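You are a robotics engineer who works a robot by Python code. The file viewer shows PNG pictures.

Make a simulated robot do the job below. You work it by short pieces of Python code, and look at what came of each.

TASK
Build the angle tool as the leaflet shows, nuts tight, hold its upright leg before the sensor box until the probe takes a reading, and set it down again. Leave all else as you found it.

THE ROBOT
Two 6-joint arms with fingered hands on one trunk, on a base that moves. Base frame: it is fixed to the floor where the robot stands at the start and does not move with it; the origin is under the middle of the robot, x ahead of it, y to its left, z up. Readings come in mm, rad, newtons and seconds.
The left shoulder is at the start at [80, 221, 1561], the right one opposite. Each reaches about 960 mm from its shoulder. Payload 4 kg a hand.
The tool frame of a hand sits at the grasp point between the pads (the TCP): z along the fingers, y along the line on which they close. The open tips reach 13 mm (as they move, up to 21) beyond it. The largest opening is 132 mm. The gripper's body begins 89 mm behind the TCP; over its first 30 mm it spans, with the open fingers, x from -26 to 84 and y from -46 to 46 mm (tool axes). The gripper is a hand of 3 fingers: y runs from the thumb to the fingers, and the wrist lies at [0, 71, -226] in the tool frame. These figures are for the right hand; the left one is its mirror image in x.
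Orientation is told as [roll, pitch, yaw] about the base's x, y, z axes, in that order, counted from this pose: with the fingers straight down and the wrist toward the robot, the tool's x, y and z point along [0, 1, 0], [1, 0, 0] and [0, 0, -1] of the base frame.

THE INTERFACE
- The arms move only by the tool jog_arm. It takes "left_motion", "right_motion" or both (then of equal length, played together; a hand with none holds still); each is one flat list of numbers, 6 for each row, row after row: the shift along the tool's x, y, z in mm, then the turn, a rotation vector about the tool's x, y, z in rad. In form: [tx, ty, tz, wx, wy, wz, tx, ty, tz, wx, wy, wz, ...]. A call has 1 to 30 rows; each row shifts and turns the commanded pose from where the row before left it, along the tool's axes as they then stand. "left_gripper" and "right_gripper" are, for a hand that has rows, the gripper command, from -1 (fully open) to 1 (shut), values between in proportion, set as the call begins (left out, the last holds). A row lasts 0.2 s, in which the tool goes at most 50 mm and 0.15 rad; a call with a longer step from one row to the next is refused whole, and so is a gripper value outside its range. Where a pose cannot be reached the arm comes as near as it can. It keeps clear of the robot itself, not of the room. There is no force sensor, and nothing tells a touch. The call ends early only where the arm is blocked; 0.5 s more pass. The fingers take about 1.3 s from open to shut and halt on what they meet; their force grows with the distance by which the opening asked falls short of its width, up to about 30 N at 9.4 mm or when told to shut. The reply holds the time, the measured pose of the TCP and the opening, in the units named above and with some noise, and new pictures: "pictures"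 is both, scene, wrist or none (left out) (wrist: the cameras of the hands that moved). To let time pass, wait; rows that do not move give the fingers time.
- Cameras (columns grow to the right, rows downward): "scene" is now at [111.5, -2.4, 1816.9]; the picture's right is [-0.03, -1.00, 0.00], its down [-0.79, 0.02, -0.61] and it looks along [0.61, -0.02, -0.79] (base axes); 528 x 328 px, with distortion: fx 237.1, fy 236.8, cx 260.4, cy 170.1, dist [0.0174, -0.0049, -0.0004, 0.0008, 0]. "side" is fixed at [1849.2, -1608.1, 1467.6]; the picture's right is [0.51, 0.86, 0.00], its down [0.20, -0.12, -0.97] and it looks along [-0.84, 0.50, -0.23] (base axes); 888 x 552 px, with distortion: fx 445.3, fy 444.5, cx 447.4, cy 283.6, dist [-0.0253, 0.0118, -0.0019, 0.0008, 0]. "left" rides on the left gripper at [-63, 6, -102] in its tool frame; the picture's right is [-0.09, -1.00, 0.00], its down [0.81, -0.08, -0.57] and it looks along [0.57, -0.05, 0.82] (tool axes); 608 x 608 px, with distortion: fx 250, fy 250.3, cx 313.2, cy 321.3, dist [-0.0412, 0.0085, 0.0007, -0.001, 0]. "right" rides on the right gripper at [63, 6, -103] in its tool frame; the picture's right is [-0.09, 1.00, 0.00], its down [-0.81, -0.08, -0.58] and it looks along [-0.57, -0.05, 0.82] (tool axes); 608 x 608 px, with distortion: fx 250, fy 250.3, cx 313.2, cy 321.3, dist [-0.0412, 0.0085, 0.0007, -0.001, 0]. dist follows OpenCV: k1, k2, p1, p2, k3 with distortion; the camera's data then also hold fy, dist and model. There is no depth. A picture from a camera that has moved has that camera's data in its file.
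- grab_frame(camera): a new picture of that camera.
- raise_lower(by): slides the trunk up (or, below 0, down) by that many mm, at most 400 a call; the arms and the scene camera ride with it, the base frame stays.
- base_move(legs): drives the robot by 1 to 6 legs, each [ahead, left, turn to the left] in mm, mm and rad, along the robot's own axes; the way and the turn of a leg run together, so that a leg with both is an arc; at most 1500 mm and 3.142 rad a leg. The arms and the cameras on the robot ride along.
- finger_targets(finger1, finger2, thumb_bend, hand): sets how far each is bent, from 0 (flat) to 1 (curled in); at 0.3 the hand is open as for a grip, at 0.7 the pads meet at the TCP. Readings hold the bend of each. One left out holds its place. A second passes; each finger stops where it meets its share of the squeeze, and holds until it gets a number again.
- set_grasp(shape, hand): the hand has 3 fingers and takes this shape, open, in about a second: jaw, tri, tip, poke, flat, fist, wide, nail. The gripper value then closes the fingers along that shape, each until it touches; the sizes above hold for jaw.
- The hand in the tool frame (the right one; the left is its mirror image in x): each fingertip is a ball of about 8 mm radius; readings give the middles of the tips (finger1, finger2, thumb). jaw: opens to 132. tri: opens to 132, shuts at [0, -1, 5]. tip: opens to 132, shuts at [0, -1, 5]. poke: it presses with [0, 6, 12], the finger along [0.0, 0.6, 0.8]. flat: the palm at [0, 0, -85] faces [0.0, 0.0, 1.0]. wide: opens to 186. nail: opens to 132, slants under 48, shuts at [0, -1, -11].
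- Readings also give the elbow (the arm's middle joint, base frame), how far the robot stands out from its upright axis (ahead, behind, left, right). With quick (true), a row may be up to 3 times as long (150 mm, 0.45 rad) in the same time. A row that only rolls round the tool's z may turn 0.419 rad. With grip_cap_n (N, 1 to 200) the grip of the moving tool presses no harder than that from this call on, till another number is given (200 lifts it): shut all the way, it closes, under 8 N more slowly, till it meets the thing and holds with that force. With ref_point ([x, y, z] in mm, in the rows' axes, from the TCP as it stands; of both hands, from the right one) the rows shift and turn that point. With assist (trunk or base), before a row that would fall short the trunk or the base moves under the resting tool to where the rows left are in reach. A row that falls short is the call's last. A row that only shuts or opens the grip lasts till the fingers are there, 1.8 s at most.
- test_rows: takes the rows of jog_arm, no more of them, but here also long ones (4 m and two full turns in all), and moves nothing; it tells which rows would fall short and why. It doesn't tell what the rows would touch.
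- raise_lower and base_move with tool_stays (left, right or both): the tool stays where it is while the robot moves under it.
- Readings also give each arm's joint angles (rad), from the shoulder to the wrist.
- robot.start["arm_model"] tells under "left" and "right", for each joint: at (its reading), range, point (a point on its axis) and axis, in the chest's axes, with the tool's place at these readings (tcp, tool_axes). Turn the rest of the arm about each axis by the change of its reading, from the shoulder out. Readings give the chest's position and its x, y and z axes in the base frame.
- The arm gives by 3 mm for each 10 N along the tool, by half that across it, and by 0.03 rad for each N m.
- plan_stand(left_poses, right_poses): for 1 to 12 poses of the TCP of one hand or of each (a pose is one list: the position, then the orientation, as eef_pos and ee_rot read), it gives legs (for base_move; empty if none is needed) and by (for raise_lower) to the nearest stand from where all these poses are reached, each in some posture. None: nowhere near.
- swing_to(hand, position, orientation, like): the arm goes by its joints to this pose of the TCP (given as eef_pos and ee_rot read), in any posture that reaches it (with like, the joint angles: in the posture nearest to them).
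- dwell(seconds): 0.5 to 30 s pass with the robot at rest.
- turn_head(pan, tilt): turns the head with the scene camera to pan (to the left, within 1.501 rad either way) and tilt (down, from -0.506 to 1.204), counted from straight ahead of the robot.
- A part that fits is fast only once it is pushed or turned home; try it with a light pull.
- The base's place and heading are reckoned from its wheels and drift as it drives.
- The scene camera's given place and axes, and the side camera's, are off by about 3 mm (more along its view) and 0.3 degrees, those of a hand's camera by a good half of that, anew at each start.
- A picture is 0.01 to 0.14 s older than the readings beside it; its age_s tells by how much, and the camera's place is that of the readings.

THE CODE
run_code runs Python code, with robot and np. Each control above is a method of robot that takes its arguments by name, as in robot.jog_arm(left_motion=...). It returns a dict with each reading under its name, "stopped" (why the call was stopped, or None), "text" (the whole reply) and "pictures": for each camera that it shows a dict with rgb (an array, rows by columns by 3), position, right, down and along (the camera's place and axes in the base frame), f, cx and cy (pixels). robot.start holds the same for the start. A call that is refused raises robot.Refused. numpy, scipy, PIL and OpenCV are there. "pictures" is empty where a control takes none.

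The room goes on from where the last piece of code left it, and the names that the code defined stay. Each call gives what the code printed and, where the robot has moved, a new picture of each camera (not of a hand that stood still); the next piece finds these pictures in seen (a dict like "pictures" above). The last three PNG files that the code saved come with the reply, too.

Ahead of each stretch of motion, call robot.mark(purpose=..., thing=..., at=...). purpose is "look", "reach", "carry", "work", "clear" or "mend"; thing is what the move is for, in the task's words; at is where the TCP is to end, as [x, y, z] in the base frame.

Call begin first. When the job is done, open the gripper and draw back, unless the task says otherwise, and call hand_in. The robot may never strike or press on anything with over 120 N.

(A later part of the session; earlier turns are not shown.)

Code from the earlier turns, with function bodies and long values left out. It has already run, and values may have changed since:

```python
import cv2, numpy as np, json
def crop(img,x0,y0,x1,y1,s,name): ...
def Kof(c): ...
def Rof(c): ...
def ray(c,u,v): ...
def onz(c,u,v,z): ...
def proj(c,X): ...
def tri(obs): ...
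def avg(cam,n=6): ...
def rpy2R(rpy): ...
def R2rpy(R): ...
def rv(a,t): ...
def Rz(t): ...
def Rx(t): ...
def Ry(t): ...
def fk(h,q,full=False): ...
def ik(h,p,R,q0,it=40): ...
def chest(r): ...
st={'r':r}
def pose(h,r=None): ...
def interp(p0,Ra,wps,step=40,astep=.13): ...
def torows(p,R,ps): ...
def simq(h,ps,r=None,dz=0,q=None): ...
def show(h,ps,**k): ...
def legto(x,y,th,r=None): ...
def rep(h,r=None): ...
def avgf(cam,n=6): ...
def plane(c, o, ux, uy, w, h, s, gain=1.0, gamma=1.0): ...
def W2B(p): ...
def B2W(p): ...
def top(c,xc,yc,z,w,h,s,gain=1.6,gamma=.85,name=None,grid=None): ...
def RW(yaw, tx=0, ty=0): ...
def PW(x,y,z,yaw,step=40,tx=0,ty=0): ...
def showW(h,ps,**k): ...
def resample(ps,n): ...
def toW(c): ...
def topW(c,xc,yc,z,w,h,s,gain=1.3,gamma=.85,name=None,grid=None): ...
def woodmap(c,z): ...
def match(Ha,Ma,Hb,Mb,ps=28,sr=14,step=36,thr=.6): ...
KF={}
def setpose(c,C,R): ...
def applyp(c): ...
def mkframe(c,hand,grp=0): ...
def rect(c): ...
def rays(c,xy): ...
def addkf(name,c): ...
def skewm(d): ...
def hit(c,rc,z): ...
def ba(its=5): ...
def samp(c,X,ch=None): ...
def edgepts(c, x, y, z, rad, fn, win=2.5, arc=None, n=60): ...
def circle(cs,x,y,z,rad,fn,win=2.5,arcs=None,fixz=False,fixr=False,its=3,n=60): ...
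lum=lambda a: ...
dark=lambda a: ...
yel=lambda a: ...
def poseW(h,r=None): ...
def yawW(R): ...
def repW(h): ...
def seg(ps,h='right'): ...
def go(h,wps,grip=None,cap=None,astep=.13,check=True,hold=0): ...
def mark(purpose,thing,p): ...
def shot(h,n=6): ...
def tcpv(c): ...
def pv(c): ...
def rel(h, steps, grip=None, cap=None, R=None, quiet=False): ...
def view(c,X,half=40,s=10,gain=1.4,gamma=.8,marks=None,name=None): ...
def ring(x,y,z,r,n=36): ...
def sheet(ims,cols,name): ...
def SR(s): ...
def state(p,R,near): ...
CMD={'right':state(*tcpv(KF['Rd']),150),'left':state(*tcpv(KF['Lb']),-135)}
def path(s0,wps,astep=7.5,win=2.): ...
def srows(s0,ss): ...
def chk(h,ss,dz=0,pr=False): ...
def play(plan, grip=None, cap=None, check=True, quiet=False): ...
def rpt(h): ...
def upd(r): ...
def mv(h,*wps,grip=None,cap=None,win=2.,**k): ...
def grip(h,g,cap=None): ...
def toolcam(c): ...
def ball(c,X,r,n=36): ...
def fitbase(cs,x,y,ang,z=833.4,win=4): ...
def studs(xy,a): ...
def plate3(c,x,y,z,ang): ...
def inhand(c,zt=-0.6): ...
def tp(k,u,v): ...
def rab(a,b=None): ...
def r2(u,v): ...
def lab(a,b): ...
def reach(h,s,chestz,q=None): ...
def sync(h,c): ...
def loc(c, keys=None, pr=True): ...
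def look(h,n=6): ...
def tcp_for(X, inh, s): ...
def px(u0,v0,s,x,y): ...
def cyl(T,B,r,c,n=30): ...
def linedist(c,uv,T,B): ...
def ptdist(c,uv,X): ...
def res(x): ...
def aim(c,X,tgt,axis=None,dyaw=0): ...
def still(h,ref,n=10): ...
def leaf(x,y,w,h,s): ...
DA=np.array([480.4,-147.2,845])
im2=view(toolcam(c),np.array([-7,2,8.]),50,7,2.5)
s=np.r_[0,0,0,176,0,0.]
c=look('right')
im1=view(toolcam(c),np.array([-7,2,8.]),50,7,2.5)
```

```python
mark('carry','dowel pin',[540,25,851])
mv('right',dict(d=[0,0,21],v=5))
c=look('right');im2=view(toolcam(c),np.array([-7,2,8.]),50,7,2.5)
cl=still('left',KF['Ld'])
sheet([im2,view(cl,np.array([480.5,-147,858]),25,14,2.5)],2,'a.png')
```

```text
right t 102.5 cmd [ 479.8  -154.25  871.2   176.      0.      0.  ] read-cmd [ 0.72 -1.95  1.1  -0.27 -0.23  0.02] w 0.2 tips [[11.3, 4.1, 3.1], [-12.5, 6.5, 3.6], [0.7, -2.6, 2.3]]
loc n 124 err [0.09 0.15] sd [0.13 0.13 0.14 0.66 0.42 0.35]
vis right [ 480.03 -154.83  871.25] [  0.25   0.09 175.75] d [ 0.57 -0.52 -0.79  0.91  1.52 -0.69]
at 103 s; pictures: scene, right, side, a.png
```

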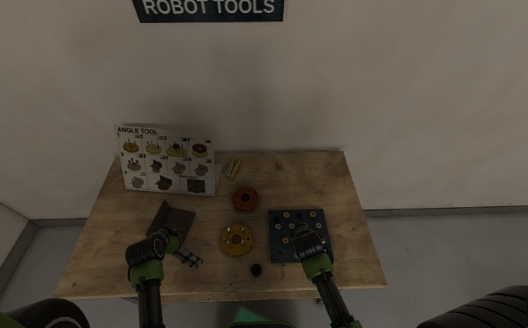

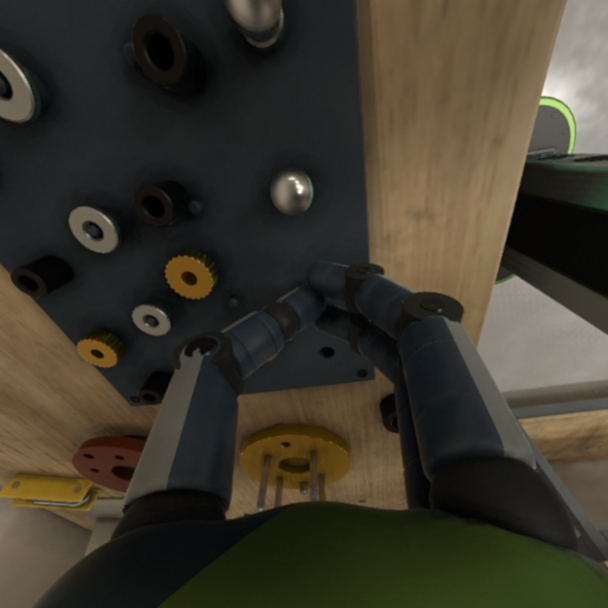

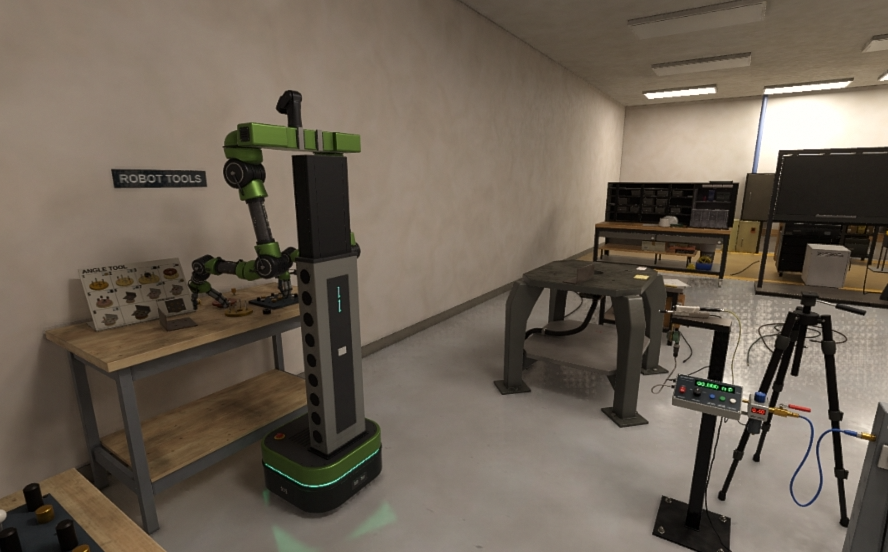

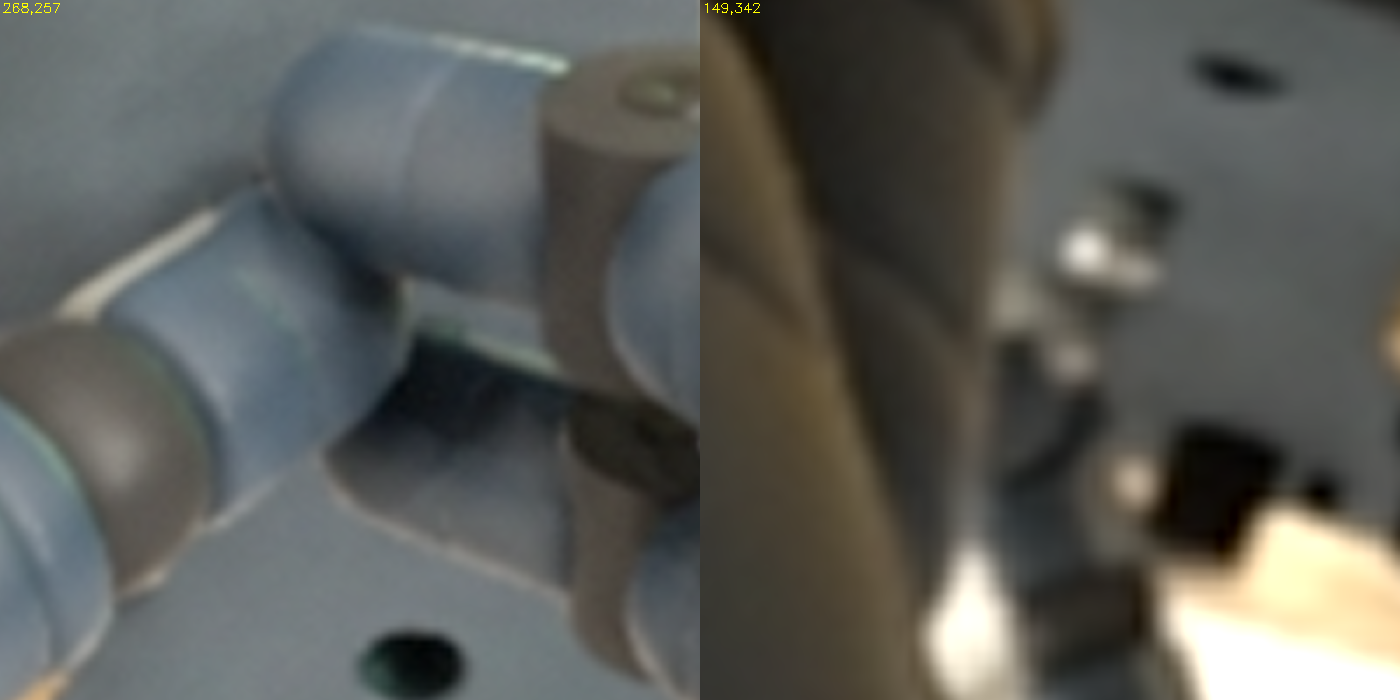

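```python
mark('mend','dowel pin',s[:3])
sync('right',c)
s=np.r_[0,0,0,176,0,0.];s[:3]=tcp_for([480.5,-147.2,845],[-6.9,1.0,4.9],s);print(s)
mv('right',dict(p=s+[0,0,13,0,0,0],v=3),dict(p=s,v=5),grip=0.73,cap=10)
c=look('right');im1=view(toolcam(c),np.array([-7,2,8.]),50,7,2.5)
d=circle(c,*DA,5,dark,fixz=True,fixr=True);p,R=tcpv(c);print(d,R.T@(d[:3]-p))
sheet([im1],1,'a.png')
```

```text
[ 481.02 -154.15  849.9   176.      0.      0.  ]
right t 105.4 cmd [ 481.02 -154.15  849.9   176.      0.      0.  ] read-cmd [ 0.17 -0.82  0.3   0.24  0.1  -0.18] w 18.2 tips [[11.7, 17.0, 5.3], [-12.1, 17.1, 4.5], [-0.1, -18.2, 3.6]]
loc n 103 err [0.08 0.16] sd [0.13 0.14 0.17 0.79 0.39 0.4 ]
vis right [ 480.57 -153.5   851.  ] [ -0.07   0.16 176.15] d [ 1.83  0.38  0.51  0.94 -1.3  -0.65]
[ 480.75 -147.61  845.      5.      0.12   60.  ] [-5.88  0.23  6.  ]
at 105 s; pictures: scene, right, side, a.png
```

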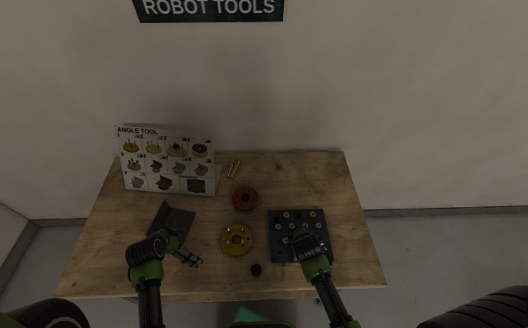

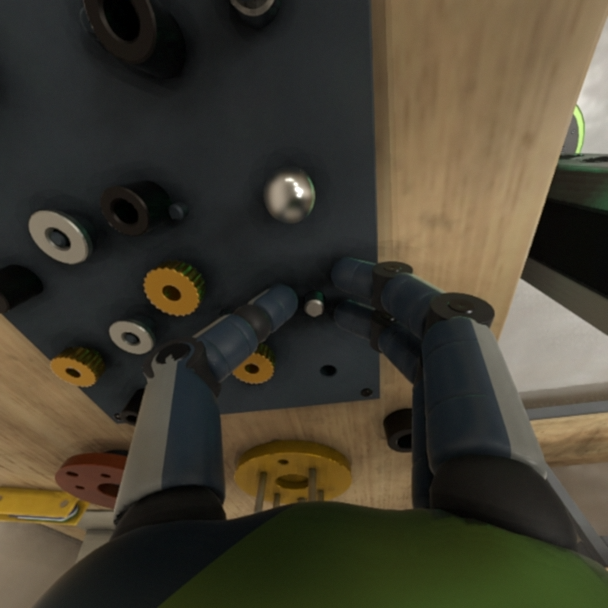

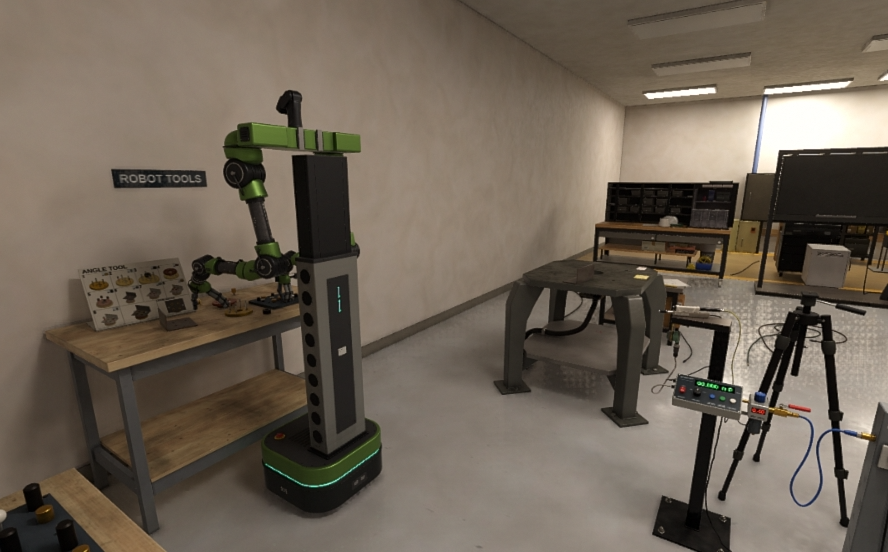

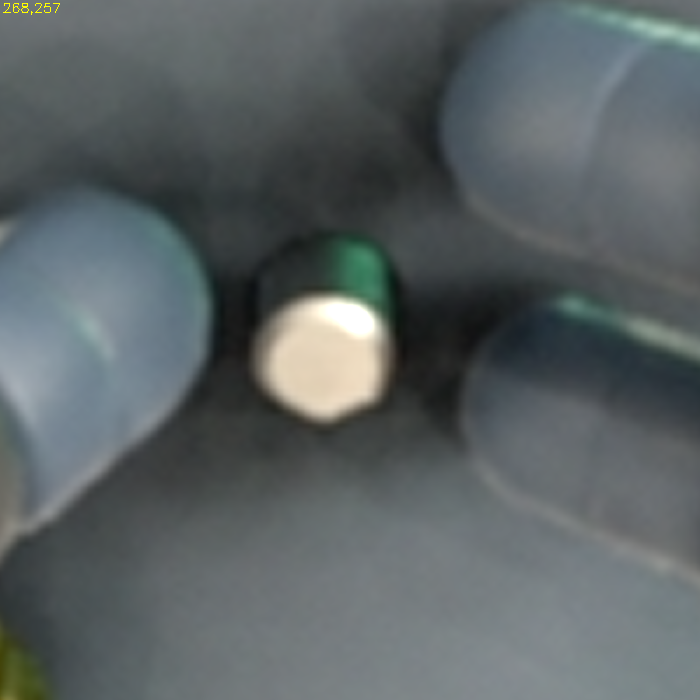

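```python
play({'right':[CMD['right']+[0,0,.2,0,0,0]]*2},{'right':0.95},10,check=False);print(st['r']['right_bend'])
c=look('right');pg=tcpv(c)[0];im1=view(toolcam(c),np.array([-7,2,8.]),50,7,2.5)
mark('carry','dowel pin',[540,25,851])
mv('right',dict(d=[0,0,5.5],v=2),win=1.)
c=look('right');im2=view(toolcam(c),np.array([-7,2,8.]),50,7,2.5)
sheet([im1,im2],2,'a.png')
```

```text
right t 106.7 cmd [ 481.02 -154.15  850.1   176.      0.      0.  ] read-cmd [ 0.48 -0.87 -0.4   0.24  0.11 -0.12] w 6.1 tips [[11.9, 4.6, 2.0], [-11.8, 10.3, 4.3], [-0.2, -8.2, 1.4]]
[0.72, 0.68, 0.69]
loc n 101 err [0.09 0.16] sd [0.14 0.13 0.17 0.82 0.4  0.41]
vis right [ 480.95 -153.49  850.46] [ -0.02   0.06 176.13] d [ 1.88  0.4   0.53  0.58 -1.28 -0.62]
right t 108.2 cmd [ 481.02 -154.15  855.6   176.      0.      0.  ] read-cmd [ 0.29  1.28 -0.5   0.24  0.11 -0.12] w 2.7 tips [[12.0, 5.7, 4.1], [-12.0, 6.7, 2.6], [-0.2, -6.5, 1.6]]
loc n 110 err [0.08 0.12] sd [0.13 0.13 0.16 0.72 0.38 0.38]
vis right [ 480.   -153.97  855.7 ] [ -0.03   0.06 176.12] d [ 0.09  0.47 -0.54  0.81 -0.28  0.28]
at 108 s; pictures: scene, right, side, a.png
```

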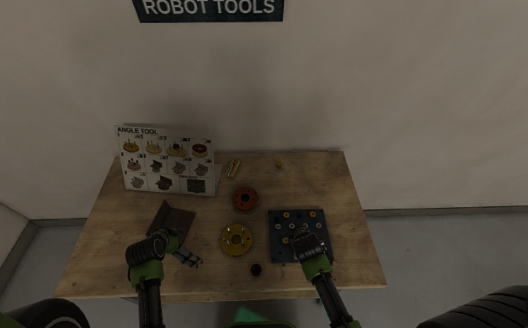

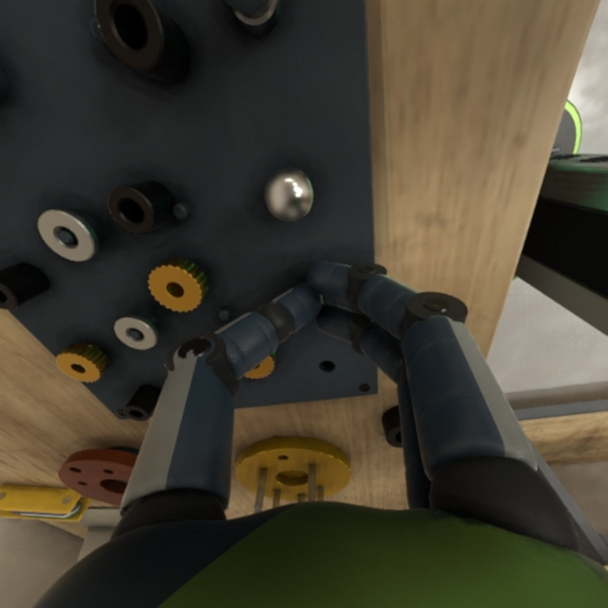

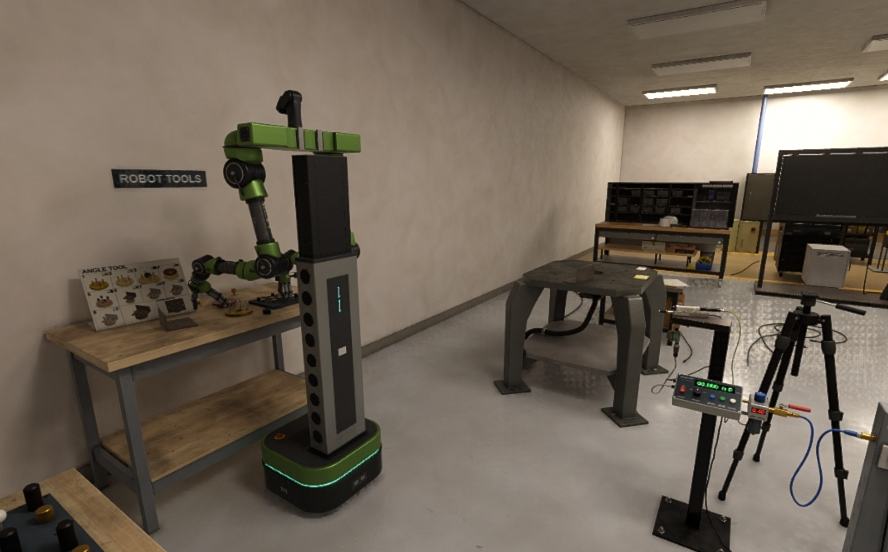

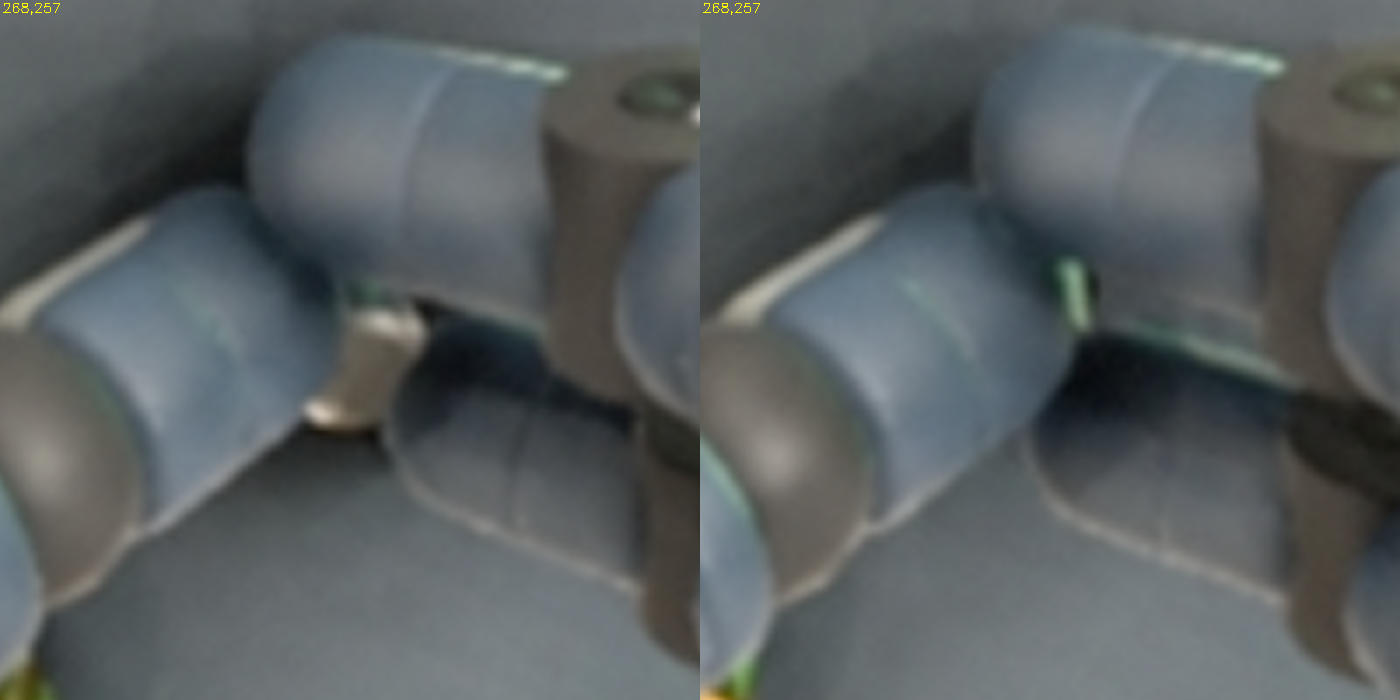

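```python
mark('mend','dowel pin',s[:3])
sync('right',c)
s=np.r_[0,0,0,176,0,0.];s[:3]=tcp_for([480.5,-147.2,845],[-7.2,1.5,4.7],s);print(s)
mv('right',dict(p=s+[0,0,5,0,0,0],v=1.),dict(p=s,v=2.5),grip=0.77,cap=200,win=1.)
c=look('right');im1=view(toolcam(c),np.array([-7,2,8.]),50,7,2.5)
d=circle(c,*DA,5,dark,fixz=True,fixr=True);p,R=tcpv(c);print(d,R.T@(d[:3]-p),st['r']['right_bend'])
sheet([im1],1,'a.png')
```

```text
[ 481.49 -154.49  849.7   176.      0.      0.  ]
right t 110.0 cmd [ 481.49 -154.49  849.7   176.      0.      0.  ] read-cmd [ 2.07 -0.3   1.    0.24  0.11 -0.12] w 15.3 tips [[11.4, 16.4, 4.9], [-11.9, 14.8, 4.8], [-0.1, -15.8, 4.4]]
loc n 105 err [0.08 0.13] sd [0.13 0.13 0.15 0.69 0.39 0.4 ]
vis right [ 482.59 -153.54  850.93] [ -0.02   0.12 176.14] d [ 0.39  0.41  0.9   1.3  -0.43  1.02]
[ 480.96 -146.98  845.      5.      0.12   60.  ] [-6.43  2.08  5.93] [0.66, 0.66, 0.65]
at 110 s; pictures: scene, right, side, a.png
```

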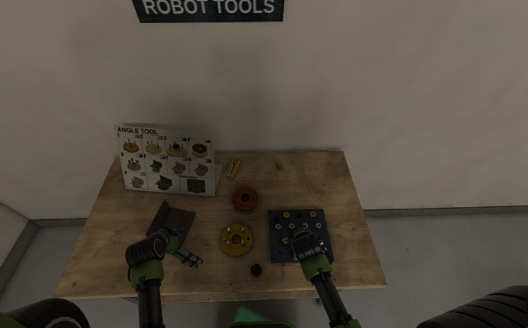

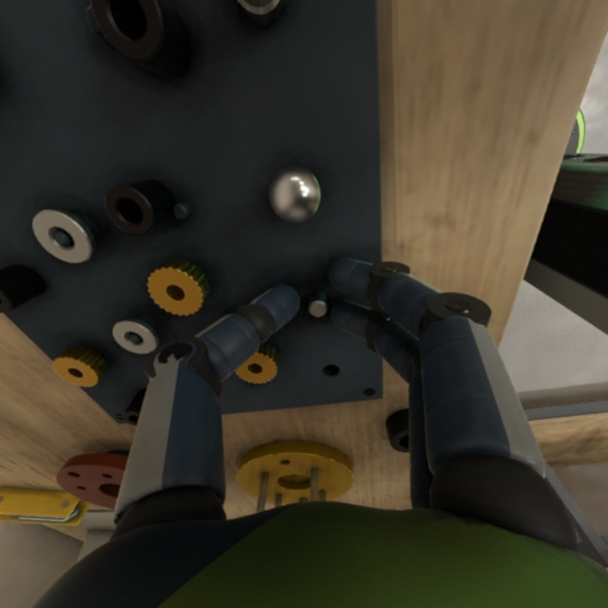

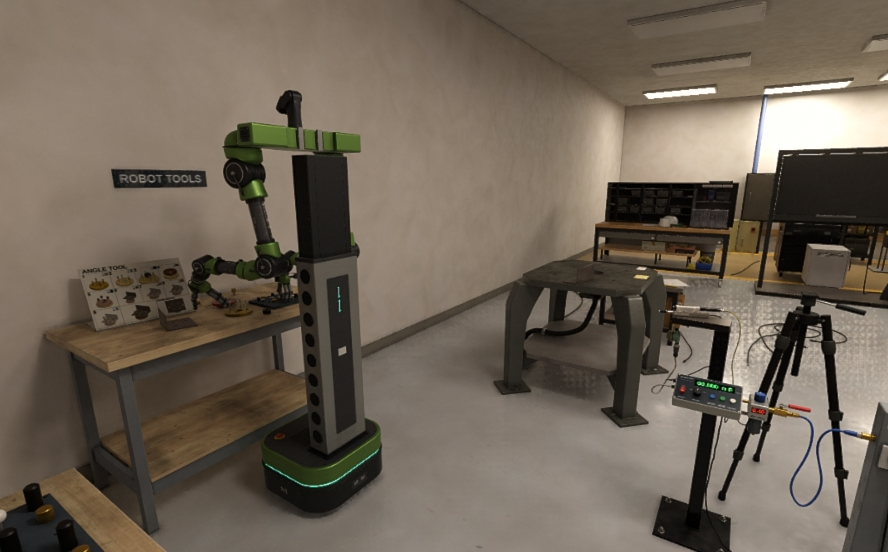

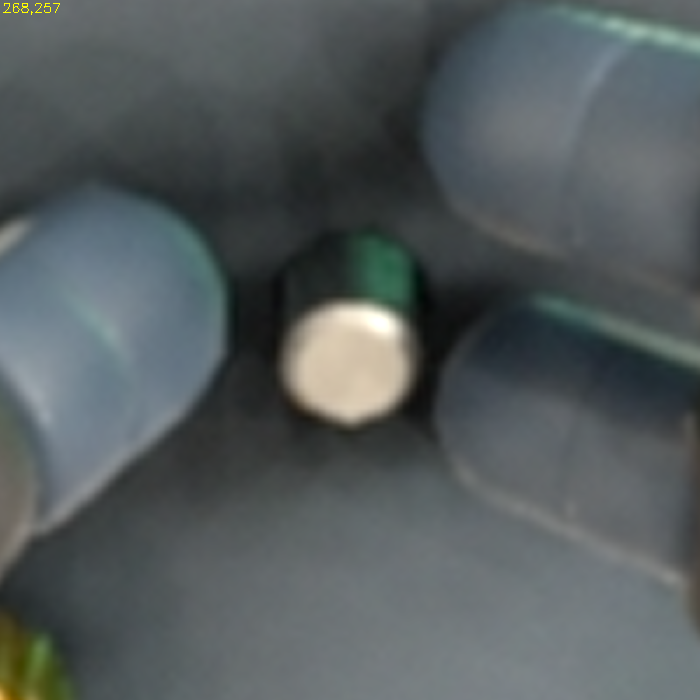

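```python
upd(robot.finger_targets(finger2=0.688,thumb_bend=0.688,hand='right'));rpt('right');print(st['r']['right_bend'])
c=look('right');pg=tcpv(c)[0];im1=view(toolcam(c),np.array([-7,2,8.]),50,7,2.5)
sheet([im1],1,'a.png')
```

```text
right t 111.5 cmd [ 481.49 -154.49  849.7   176.      0.      0.  ] read-cmd [ 0.91 -0.12  1.1   0.24 -0.05  0.12] w 17.7 tips [[11.8, 15.1, 4.4], [-11.9, 14.0, 3.6], [-0.4, -14.8, 2.6]]
[0.66, 0.67, 0.65]
loc n 103 err [0.07 0.15] sd [0.13 0.13 0.15 0.73 0.37 0.4 ]
vis right [ 482.25 -153.46  850.4 ] [  0.01   0.02 176.13] d [ 0.33  1.15 -0.89 -0.35 -0.92 -0.45]
at 111 s; pictures: scene, side, a.png
```

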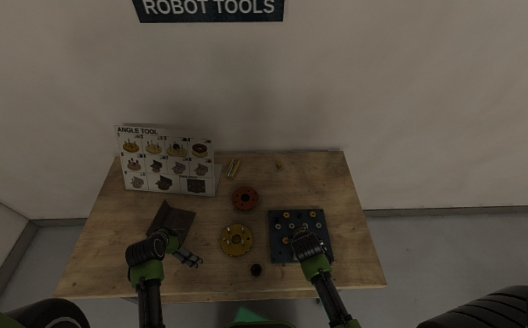

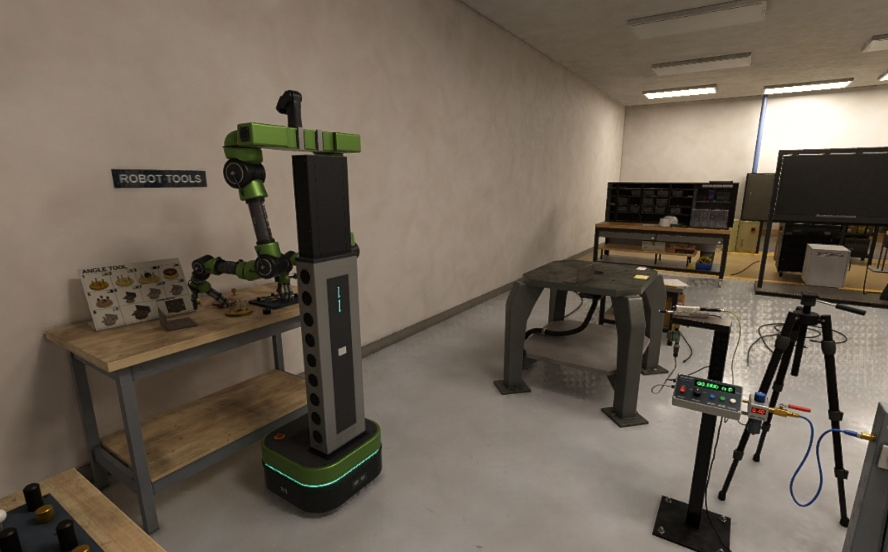

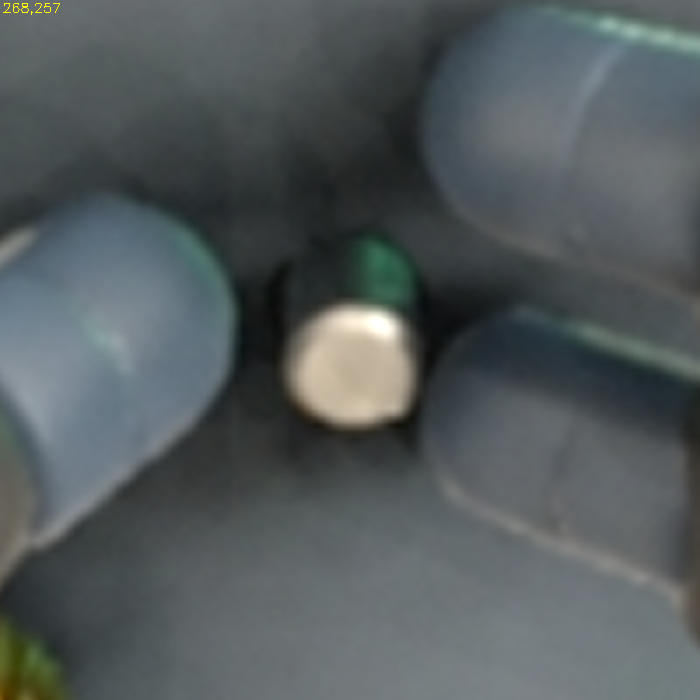

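```python
upd(robot.finger_targets(finger2=0.688,thumb_bend=0.688,hand='right'));rpt('right');print(st['r']['right_bend'])
c=look('right');pg=tcpv(c)[0];im1=view(toolcam(c),np.array([-7,2,8.]),50,7,2.5)
sheet([im1],1,'a.png')
```

```text
right t 113.0 cmd [ 481.49 -154.49  849.7   176.      0.      0.  ] read-cmd [ 1.23 -0.18  1.6   0.24  0.    0.06] w 15.9 tips [[11.8, 15.1, 4.4], [-11.4, 11.4, 4.8], [-0.2, -12.8, 4.9]]
[0.66, 0.68, 0.67]
loc n 103 err [0.07 0.17] sd [0.13 0.13 0.16 0.73 0.39 0.4 ]
vis right [ 482.47 -153.52  850.9 ] [ -0.03   0.09 176.14] d [ 0.3   1.22 -0.94 -0.35 -0.71 -0.51]
at 113 s; pictures: scene, side, a.png
```

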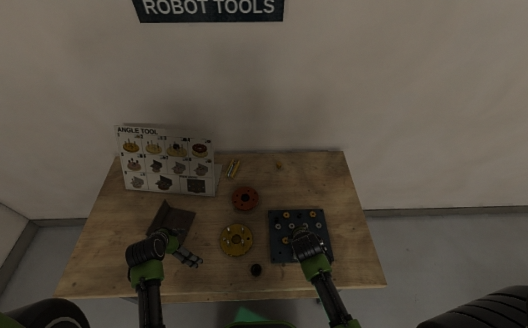

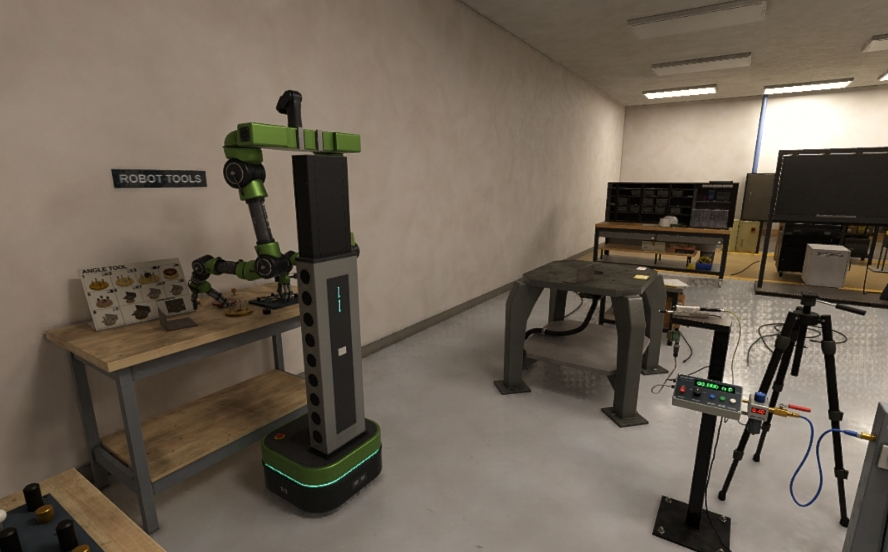

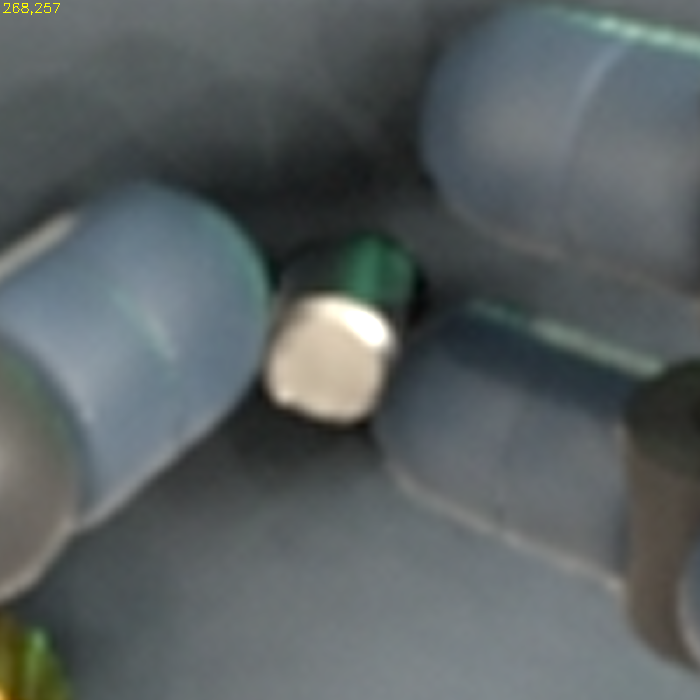

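```python
mark('carry','dowel pin',[540,25,851])
mv('right',dict(d=[0,0,6],v=1.5),win=1.)
c=look('right');im2=view(toolcam(c),np.array([-7,2,8.]),50,7,2.5);print(st['r']['right_bend'])
sheet([im1,im2],2,'a.png')
```

```text
right t 114.6 cmd [ 481.49 -154.49  855.7   176.      0.      0.  ] read-cmd [ 1.81 -0.15  0.1   0.24  0.    0.06] w 15.1 tips [[11.8, 15.1, 4.4], [-11.4, 11.4, 4.8], [0.8, -12.0, 4.4]]
loc n 109 err [0.07 0.14] sd [0.13 0.13 0.16 0.73 0.39 0.39]
vis right [ 482.3  -154.27  855.9 ] [ -0.03   0.04 176.12] d [-0.09  0.74 -0.73  0.84  0.86 -0.51]
[0.66, 0.68, 0.68]
at 115 s; pictures: scene, right, side, a.png
```

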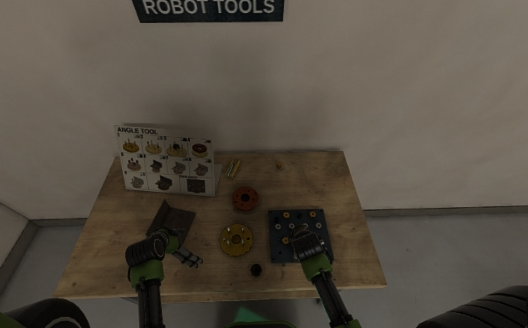

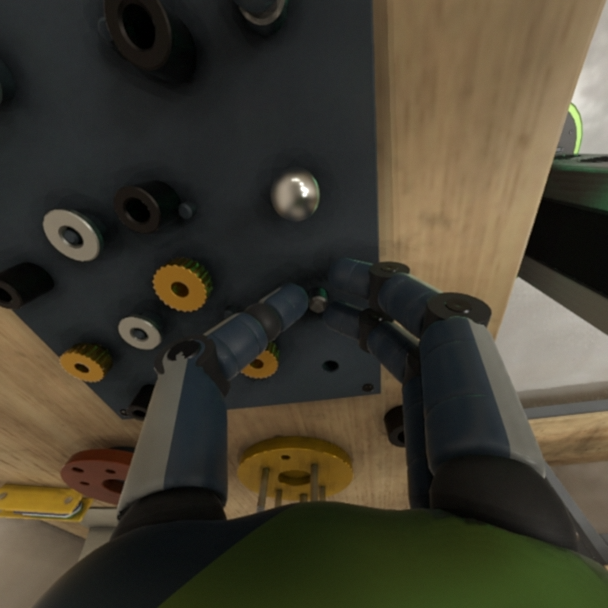

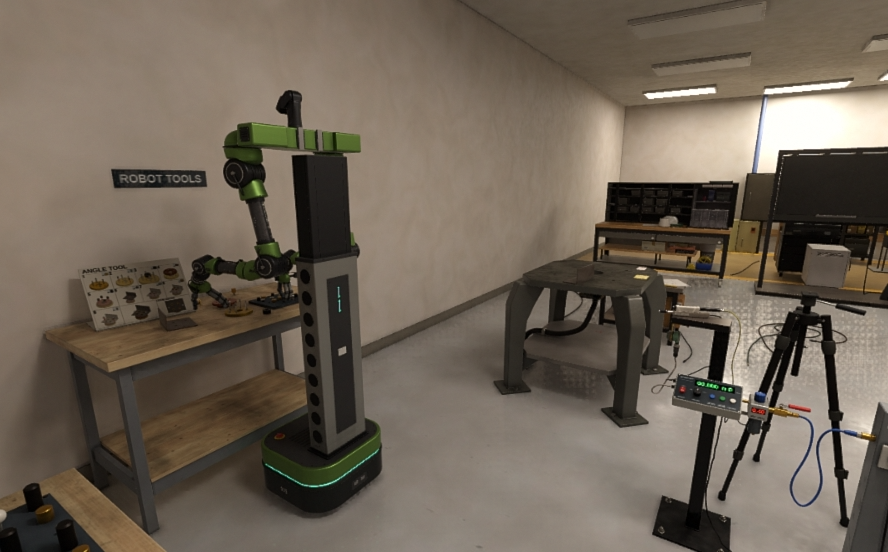

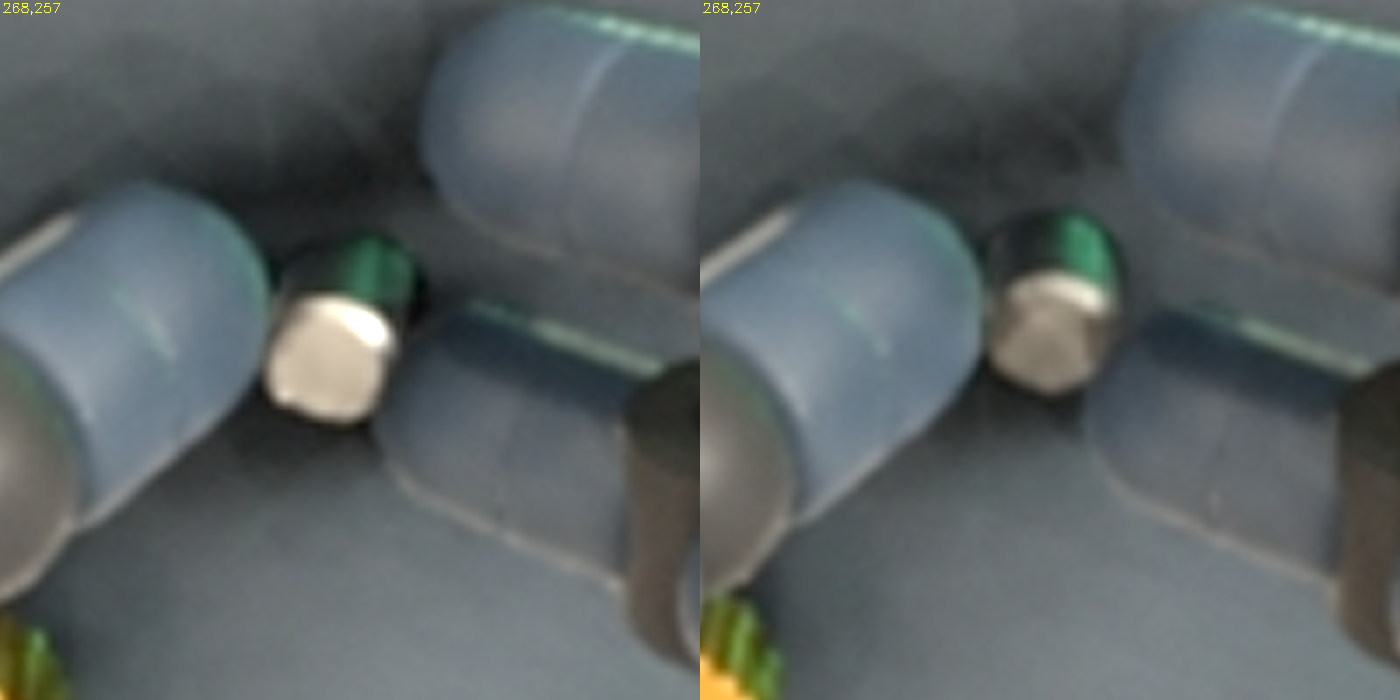

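```python
mark('mend','dowel pin',s[:3])
mv('right',dict(d=[-.3,0,-5.7],v=2.5),win=1.)
c=look('right');im0=view(toolcam(c),np.array([-7,2,8.]),50,7,2.5)
upd(robot.finger_targets(finger2=0.698,thumb_bend=0.698,hand='right'));rpt('right');print(st['r']['right_bend'])
c=look('right');pg=tcpv(c)[0];im1=view(toolcam(c),np.array([-7,2,8.]),50,7,2.5)
sheet([im0,im1],2,'a.png')
```

```text
right t 115.6 cmd [ 481.19 -154.49  850.    176.      0.      0.  ] read-cmd [ 1.34 -0.53  0.3   0.24  0.    0.06] w 15.0 tips [[11.8, 15.1, 4.4], [-11.4, 11.4, 4.8], [0.8, -12.0, 4.4]]
loc n 104 err [0.07 0.15] sd [0.13 0.13 0.15 0.71 0.39 0.4 ]
vis right [ 482.82 -154.14  850.93] [ -0.01   0.09 176.13] d [ 0.69  0.49 -0.68  1.02 -0.23 -0.33]
right t 117.0 cmd [ 481.19 -154.49  850.    176.      0.      0.  ] read-cmd [ 1.12 -0.3   0.7   0.13  0.16 -0.18] w 13.1 tips [[11.8, 15.1, 4.4], [-12.1, 10.9, 6.1], [-0.2, -10.0, 3.8]]
[0.66, 0.68, 0.7]
loc n 104 err [0.08 0.13] sd [0.13 0.13 0.15 0.7  0.38 0.39]
vis right [ 483.26 -153.9   852.48] [ -0.05   0.3  176.14] d [ 0.56  0.2  -0.54  0.84  0.26 -1.4 ]
at 117 s; pictures: scene, right, side, a.png
```

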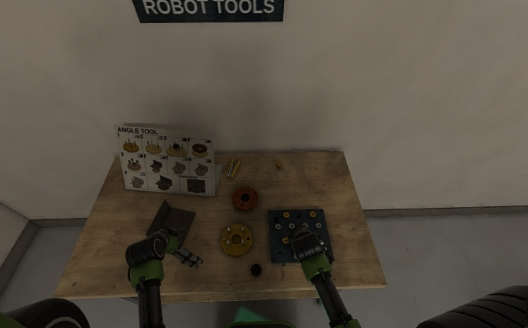

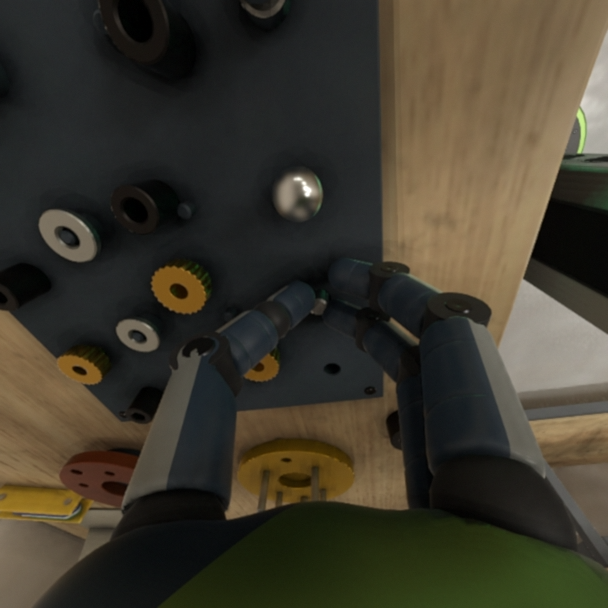

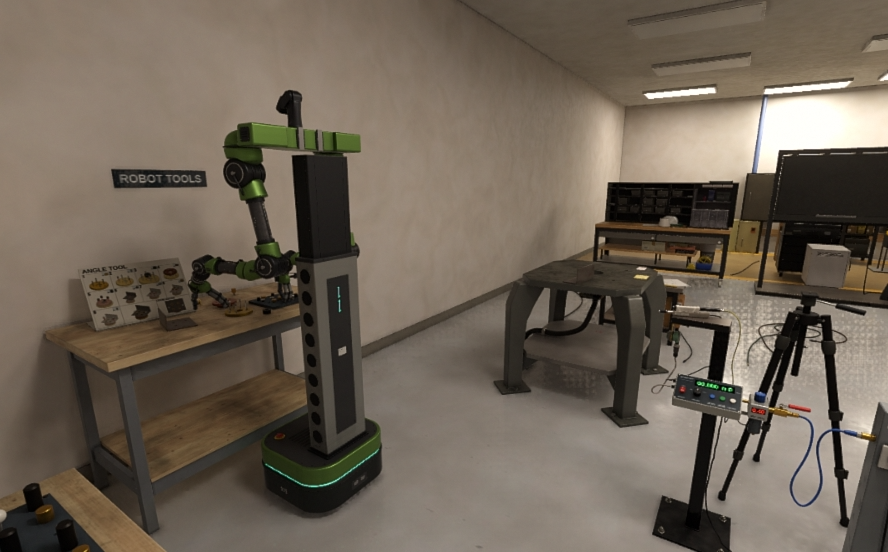

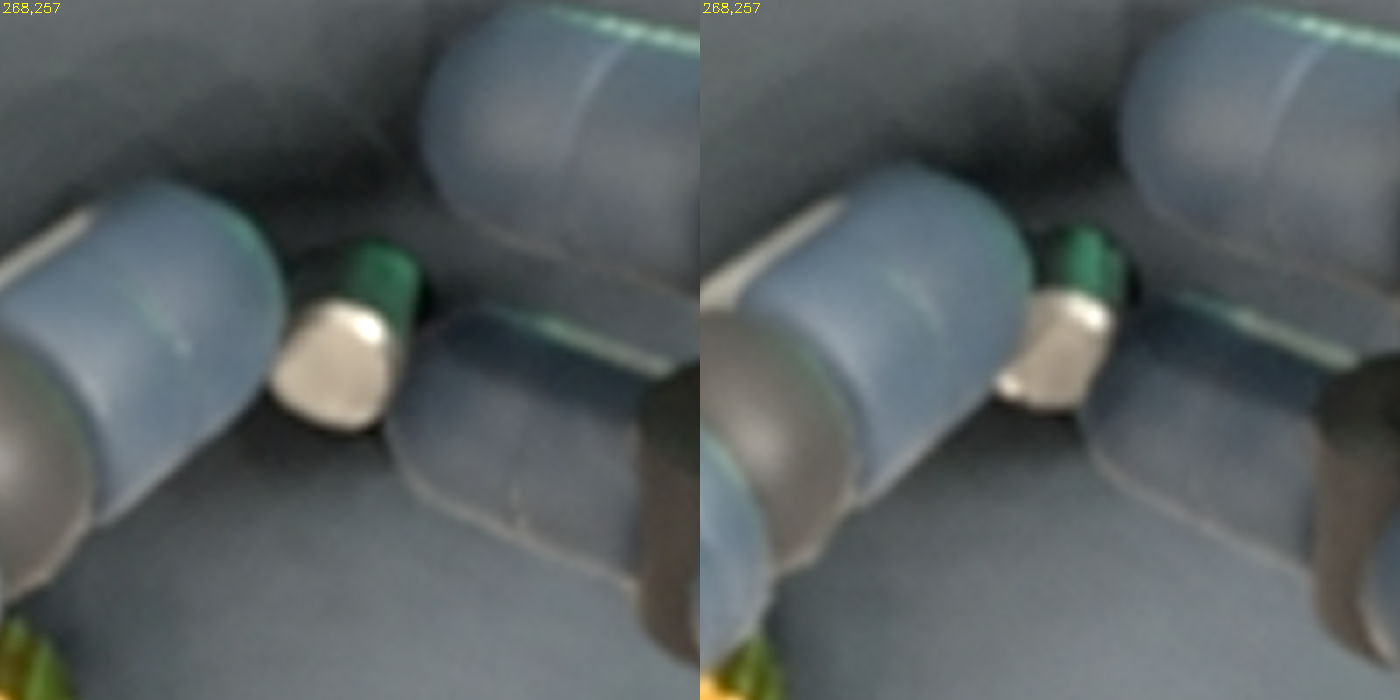

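```python
mark('carry','dowel pin',[540,25,851])
mv('right',dict(d=[0,0,8],v=1.6),win=1.)
c=look('right');im2=view(toolcam(c),np.array([-7,2,8.]),50,7,2.5);print(st['r']['right_bend'])
sheet([im1,im2],2,'a.png')
```

```text
right t 118.7 cmd [ 481.19 -154.49  858.    176.      0.      0.  ] read-cmd [ 1.76  0.26 -0.9   0.13  0.17 -0.07] w 14.1 tips [[11.8, 15.1, 4.4], [-12.4, 9.5, 5.5], [-0.4, -12.0, 4.1]]
loc n 107 err [0.08 0.12] sd [0.14 0.13 0.15 0.71 0.41 0.39]
vis right [ 482.48 -153.99  857.85] [ -0.04   0.07 176.13] d [ 0.73  0.61  1.2   0.12 -0.73  0.9 ]
[0.66, 0.69, 0.68]
at 119 s; pictures: scene, right, side, a.png
```

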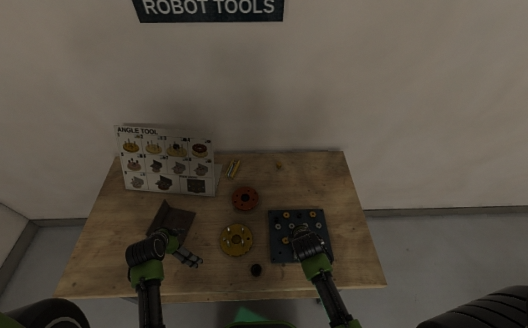

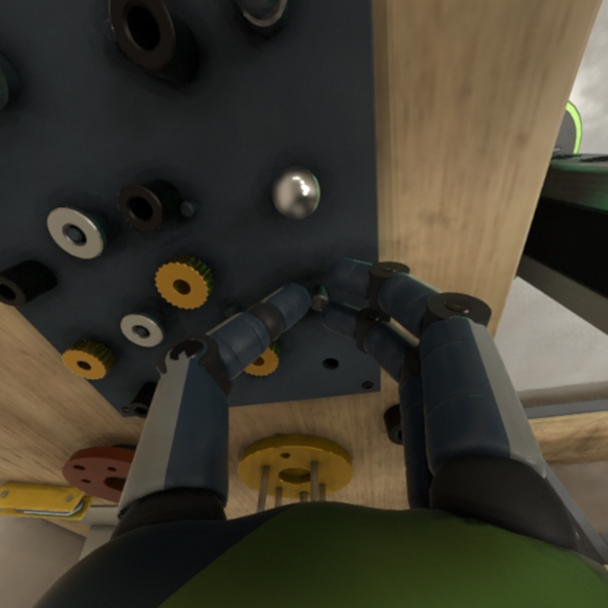

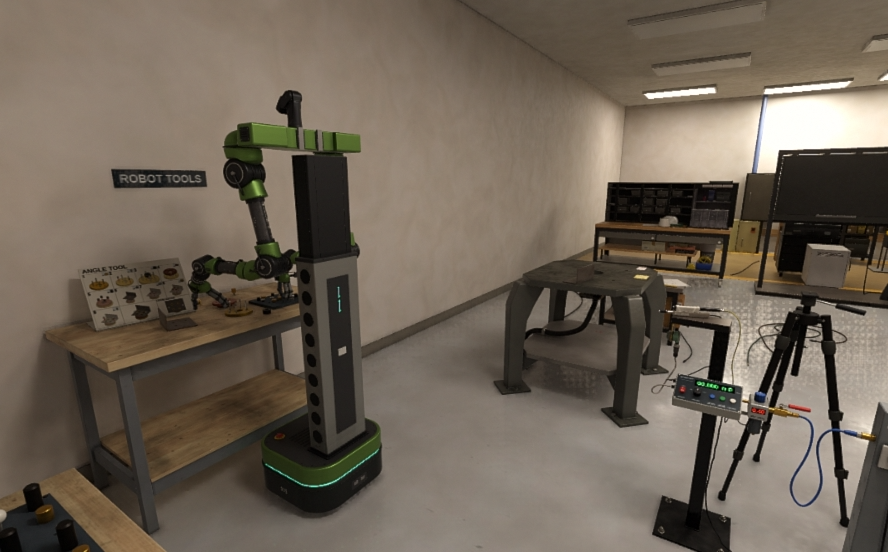

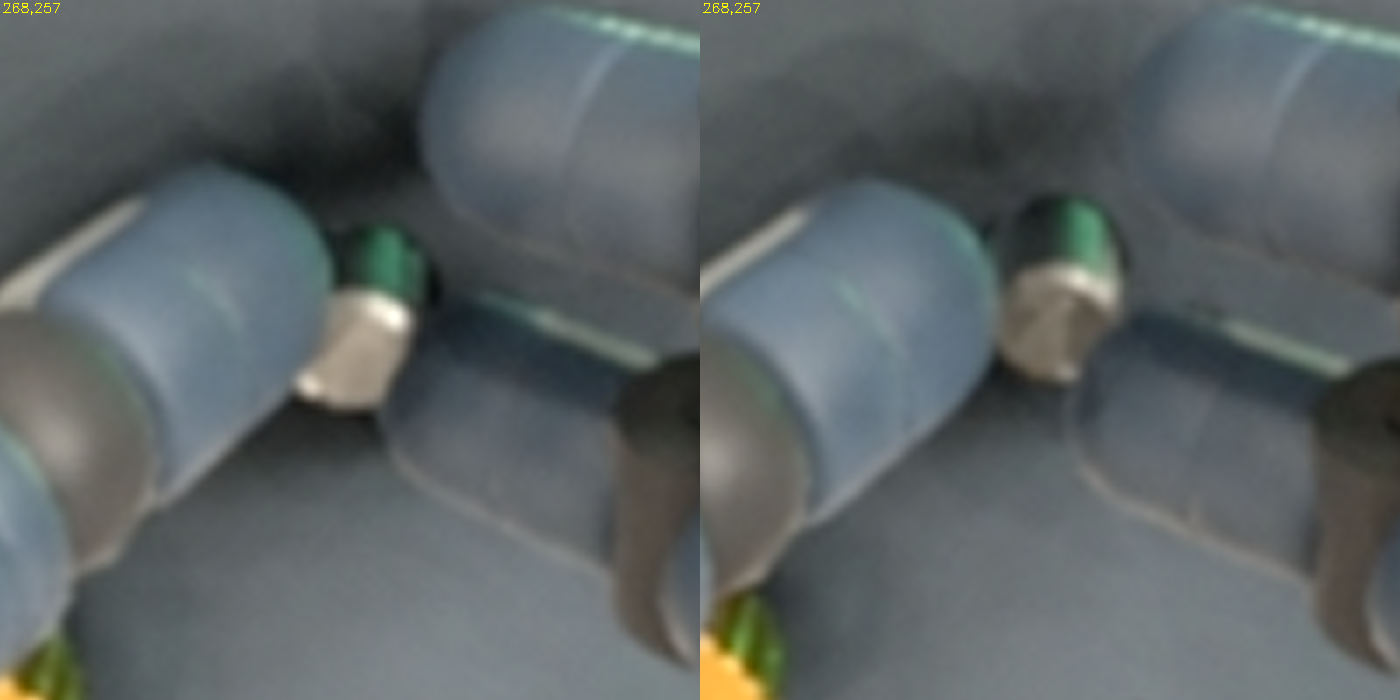

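```python
mark('mend','dowel pin',[481.5,-154.4,835])
mv('right',dict(z=874,v=12))
upd(robot.set_grasp(shape='nail',hand='right'));rpt('right')
mv('right',dict(z=850,v=5),grip=0.72,cap=5)
print(st['r']['right_bend'])
c=look('right');t=toolcam(c);cl=still('left',KF['Ld'])
sheet([view(t,np.array([0,0,-5.]),90,4,2.5,marks=[ball(t,np.array(X,float)+[0,1.5,0],8) for X in st['r']['right_fingertips']]),view(cl,np.array([480.5,-147,858]),36,10,2.5)],2,'a.png')
```

```text
right t 119.9 cmd [ 481.19 -154.49  874.    176.      0.      0.  ] read-cmd [ 1.13  0.15 -0.5   0.13  0.17 -0.07] w 14.1 tips [[11.8, 15.1, 4.4], [-12.4, 9.5, 5.5], [-0.4, -12.0, 4.1]]
right t 120.8 cmd [ 481.19 -154.49  874.    176.      0.      0.  ] read-cmd [ 1.17  0.01 -0.4   0.13  0.17 -0.07] w 131.7 tips [[12.1, 71.6, 6.4], [-12.5, 70.8, 6.2], [-0.3, -73.9, 5.4]]
right t 122.9 cmd [ 481.19 -154.49  850.    176.      0.      0.  ] read-cmd [ 0.7  -0.64  0.3   0.13  0.17 -0.07] w 20.9 tips [[11.6, 17.5, -11.0], [-11.7, 17.9, -11.4], [0.3, -18.5, -12.3]]
[0.7, 0.7, 0.48]
loc n 106 err [0.07 0.16] sd [0.13 0.13 0.15 0.69 0.38 0.39]
vis right [ 481.89 -154.74  850.26] [ -0.02   0.07 176.13] d [ 0.61  1.37 -0.86 -0.72 -2.43  0.95]
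at 123 s; pictures: scene, right, side, a.png
```

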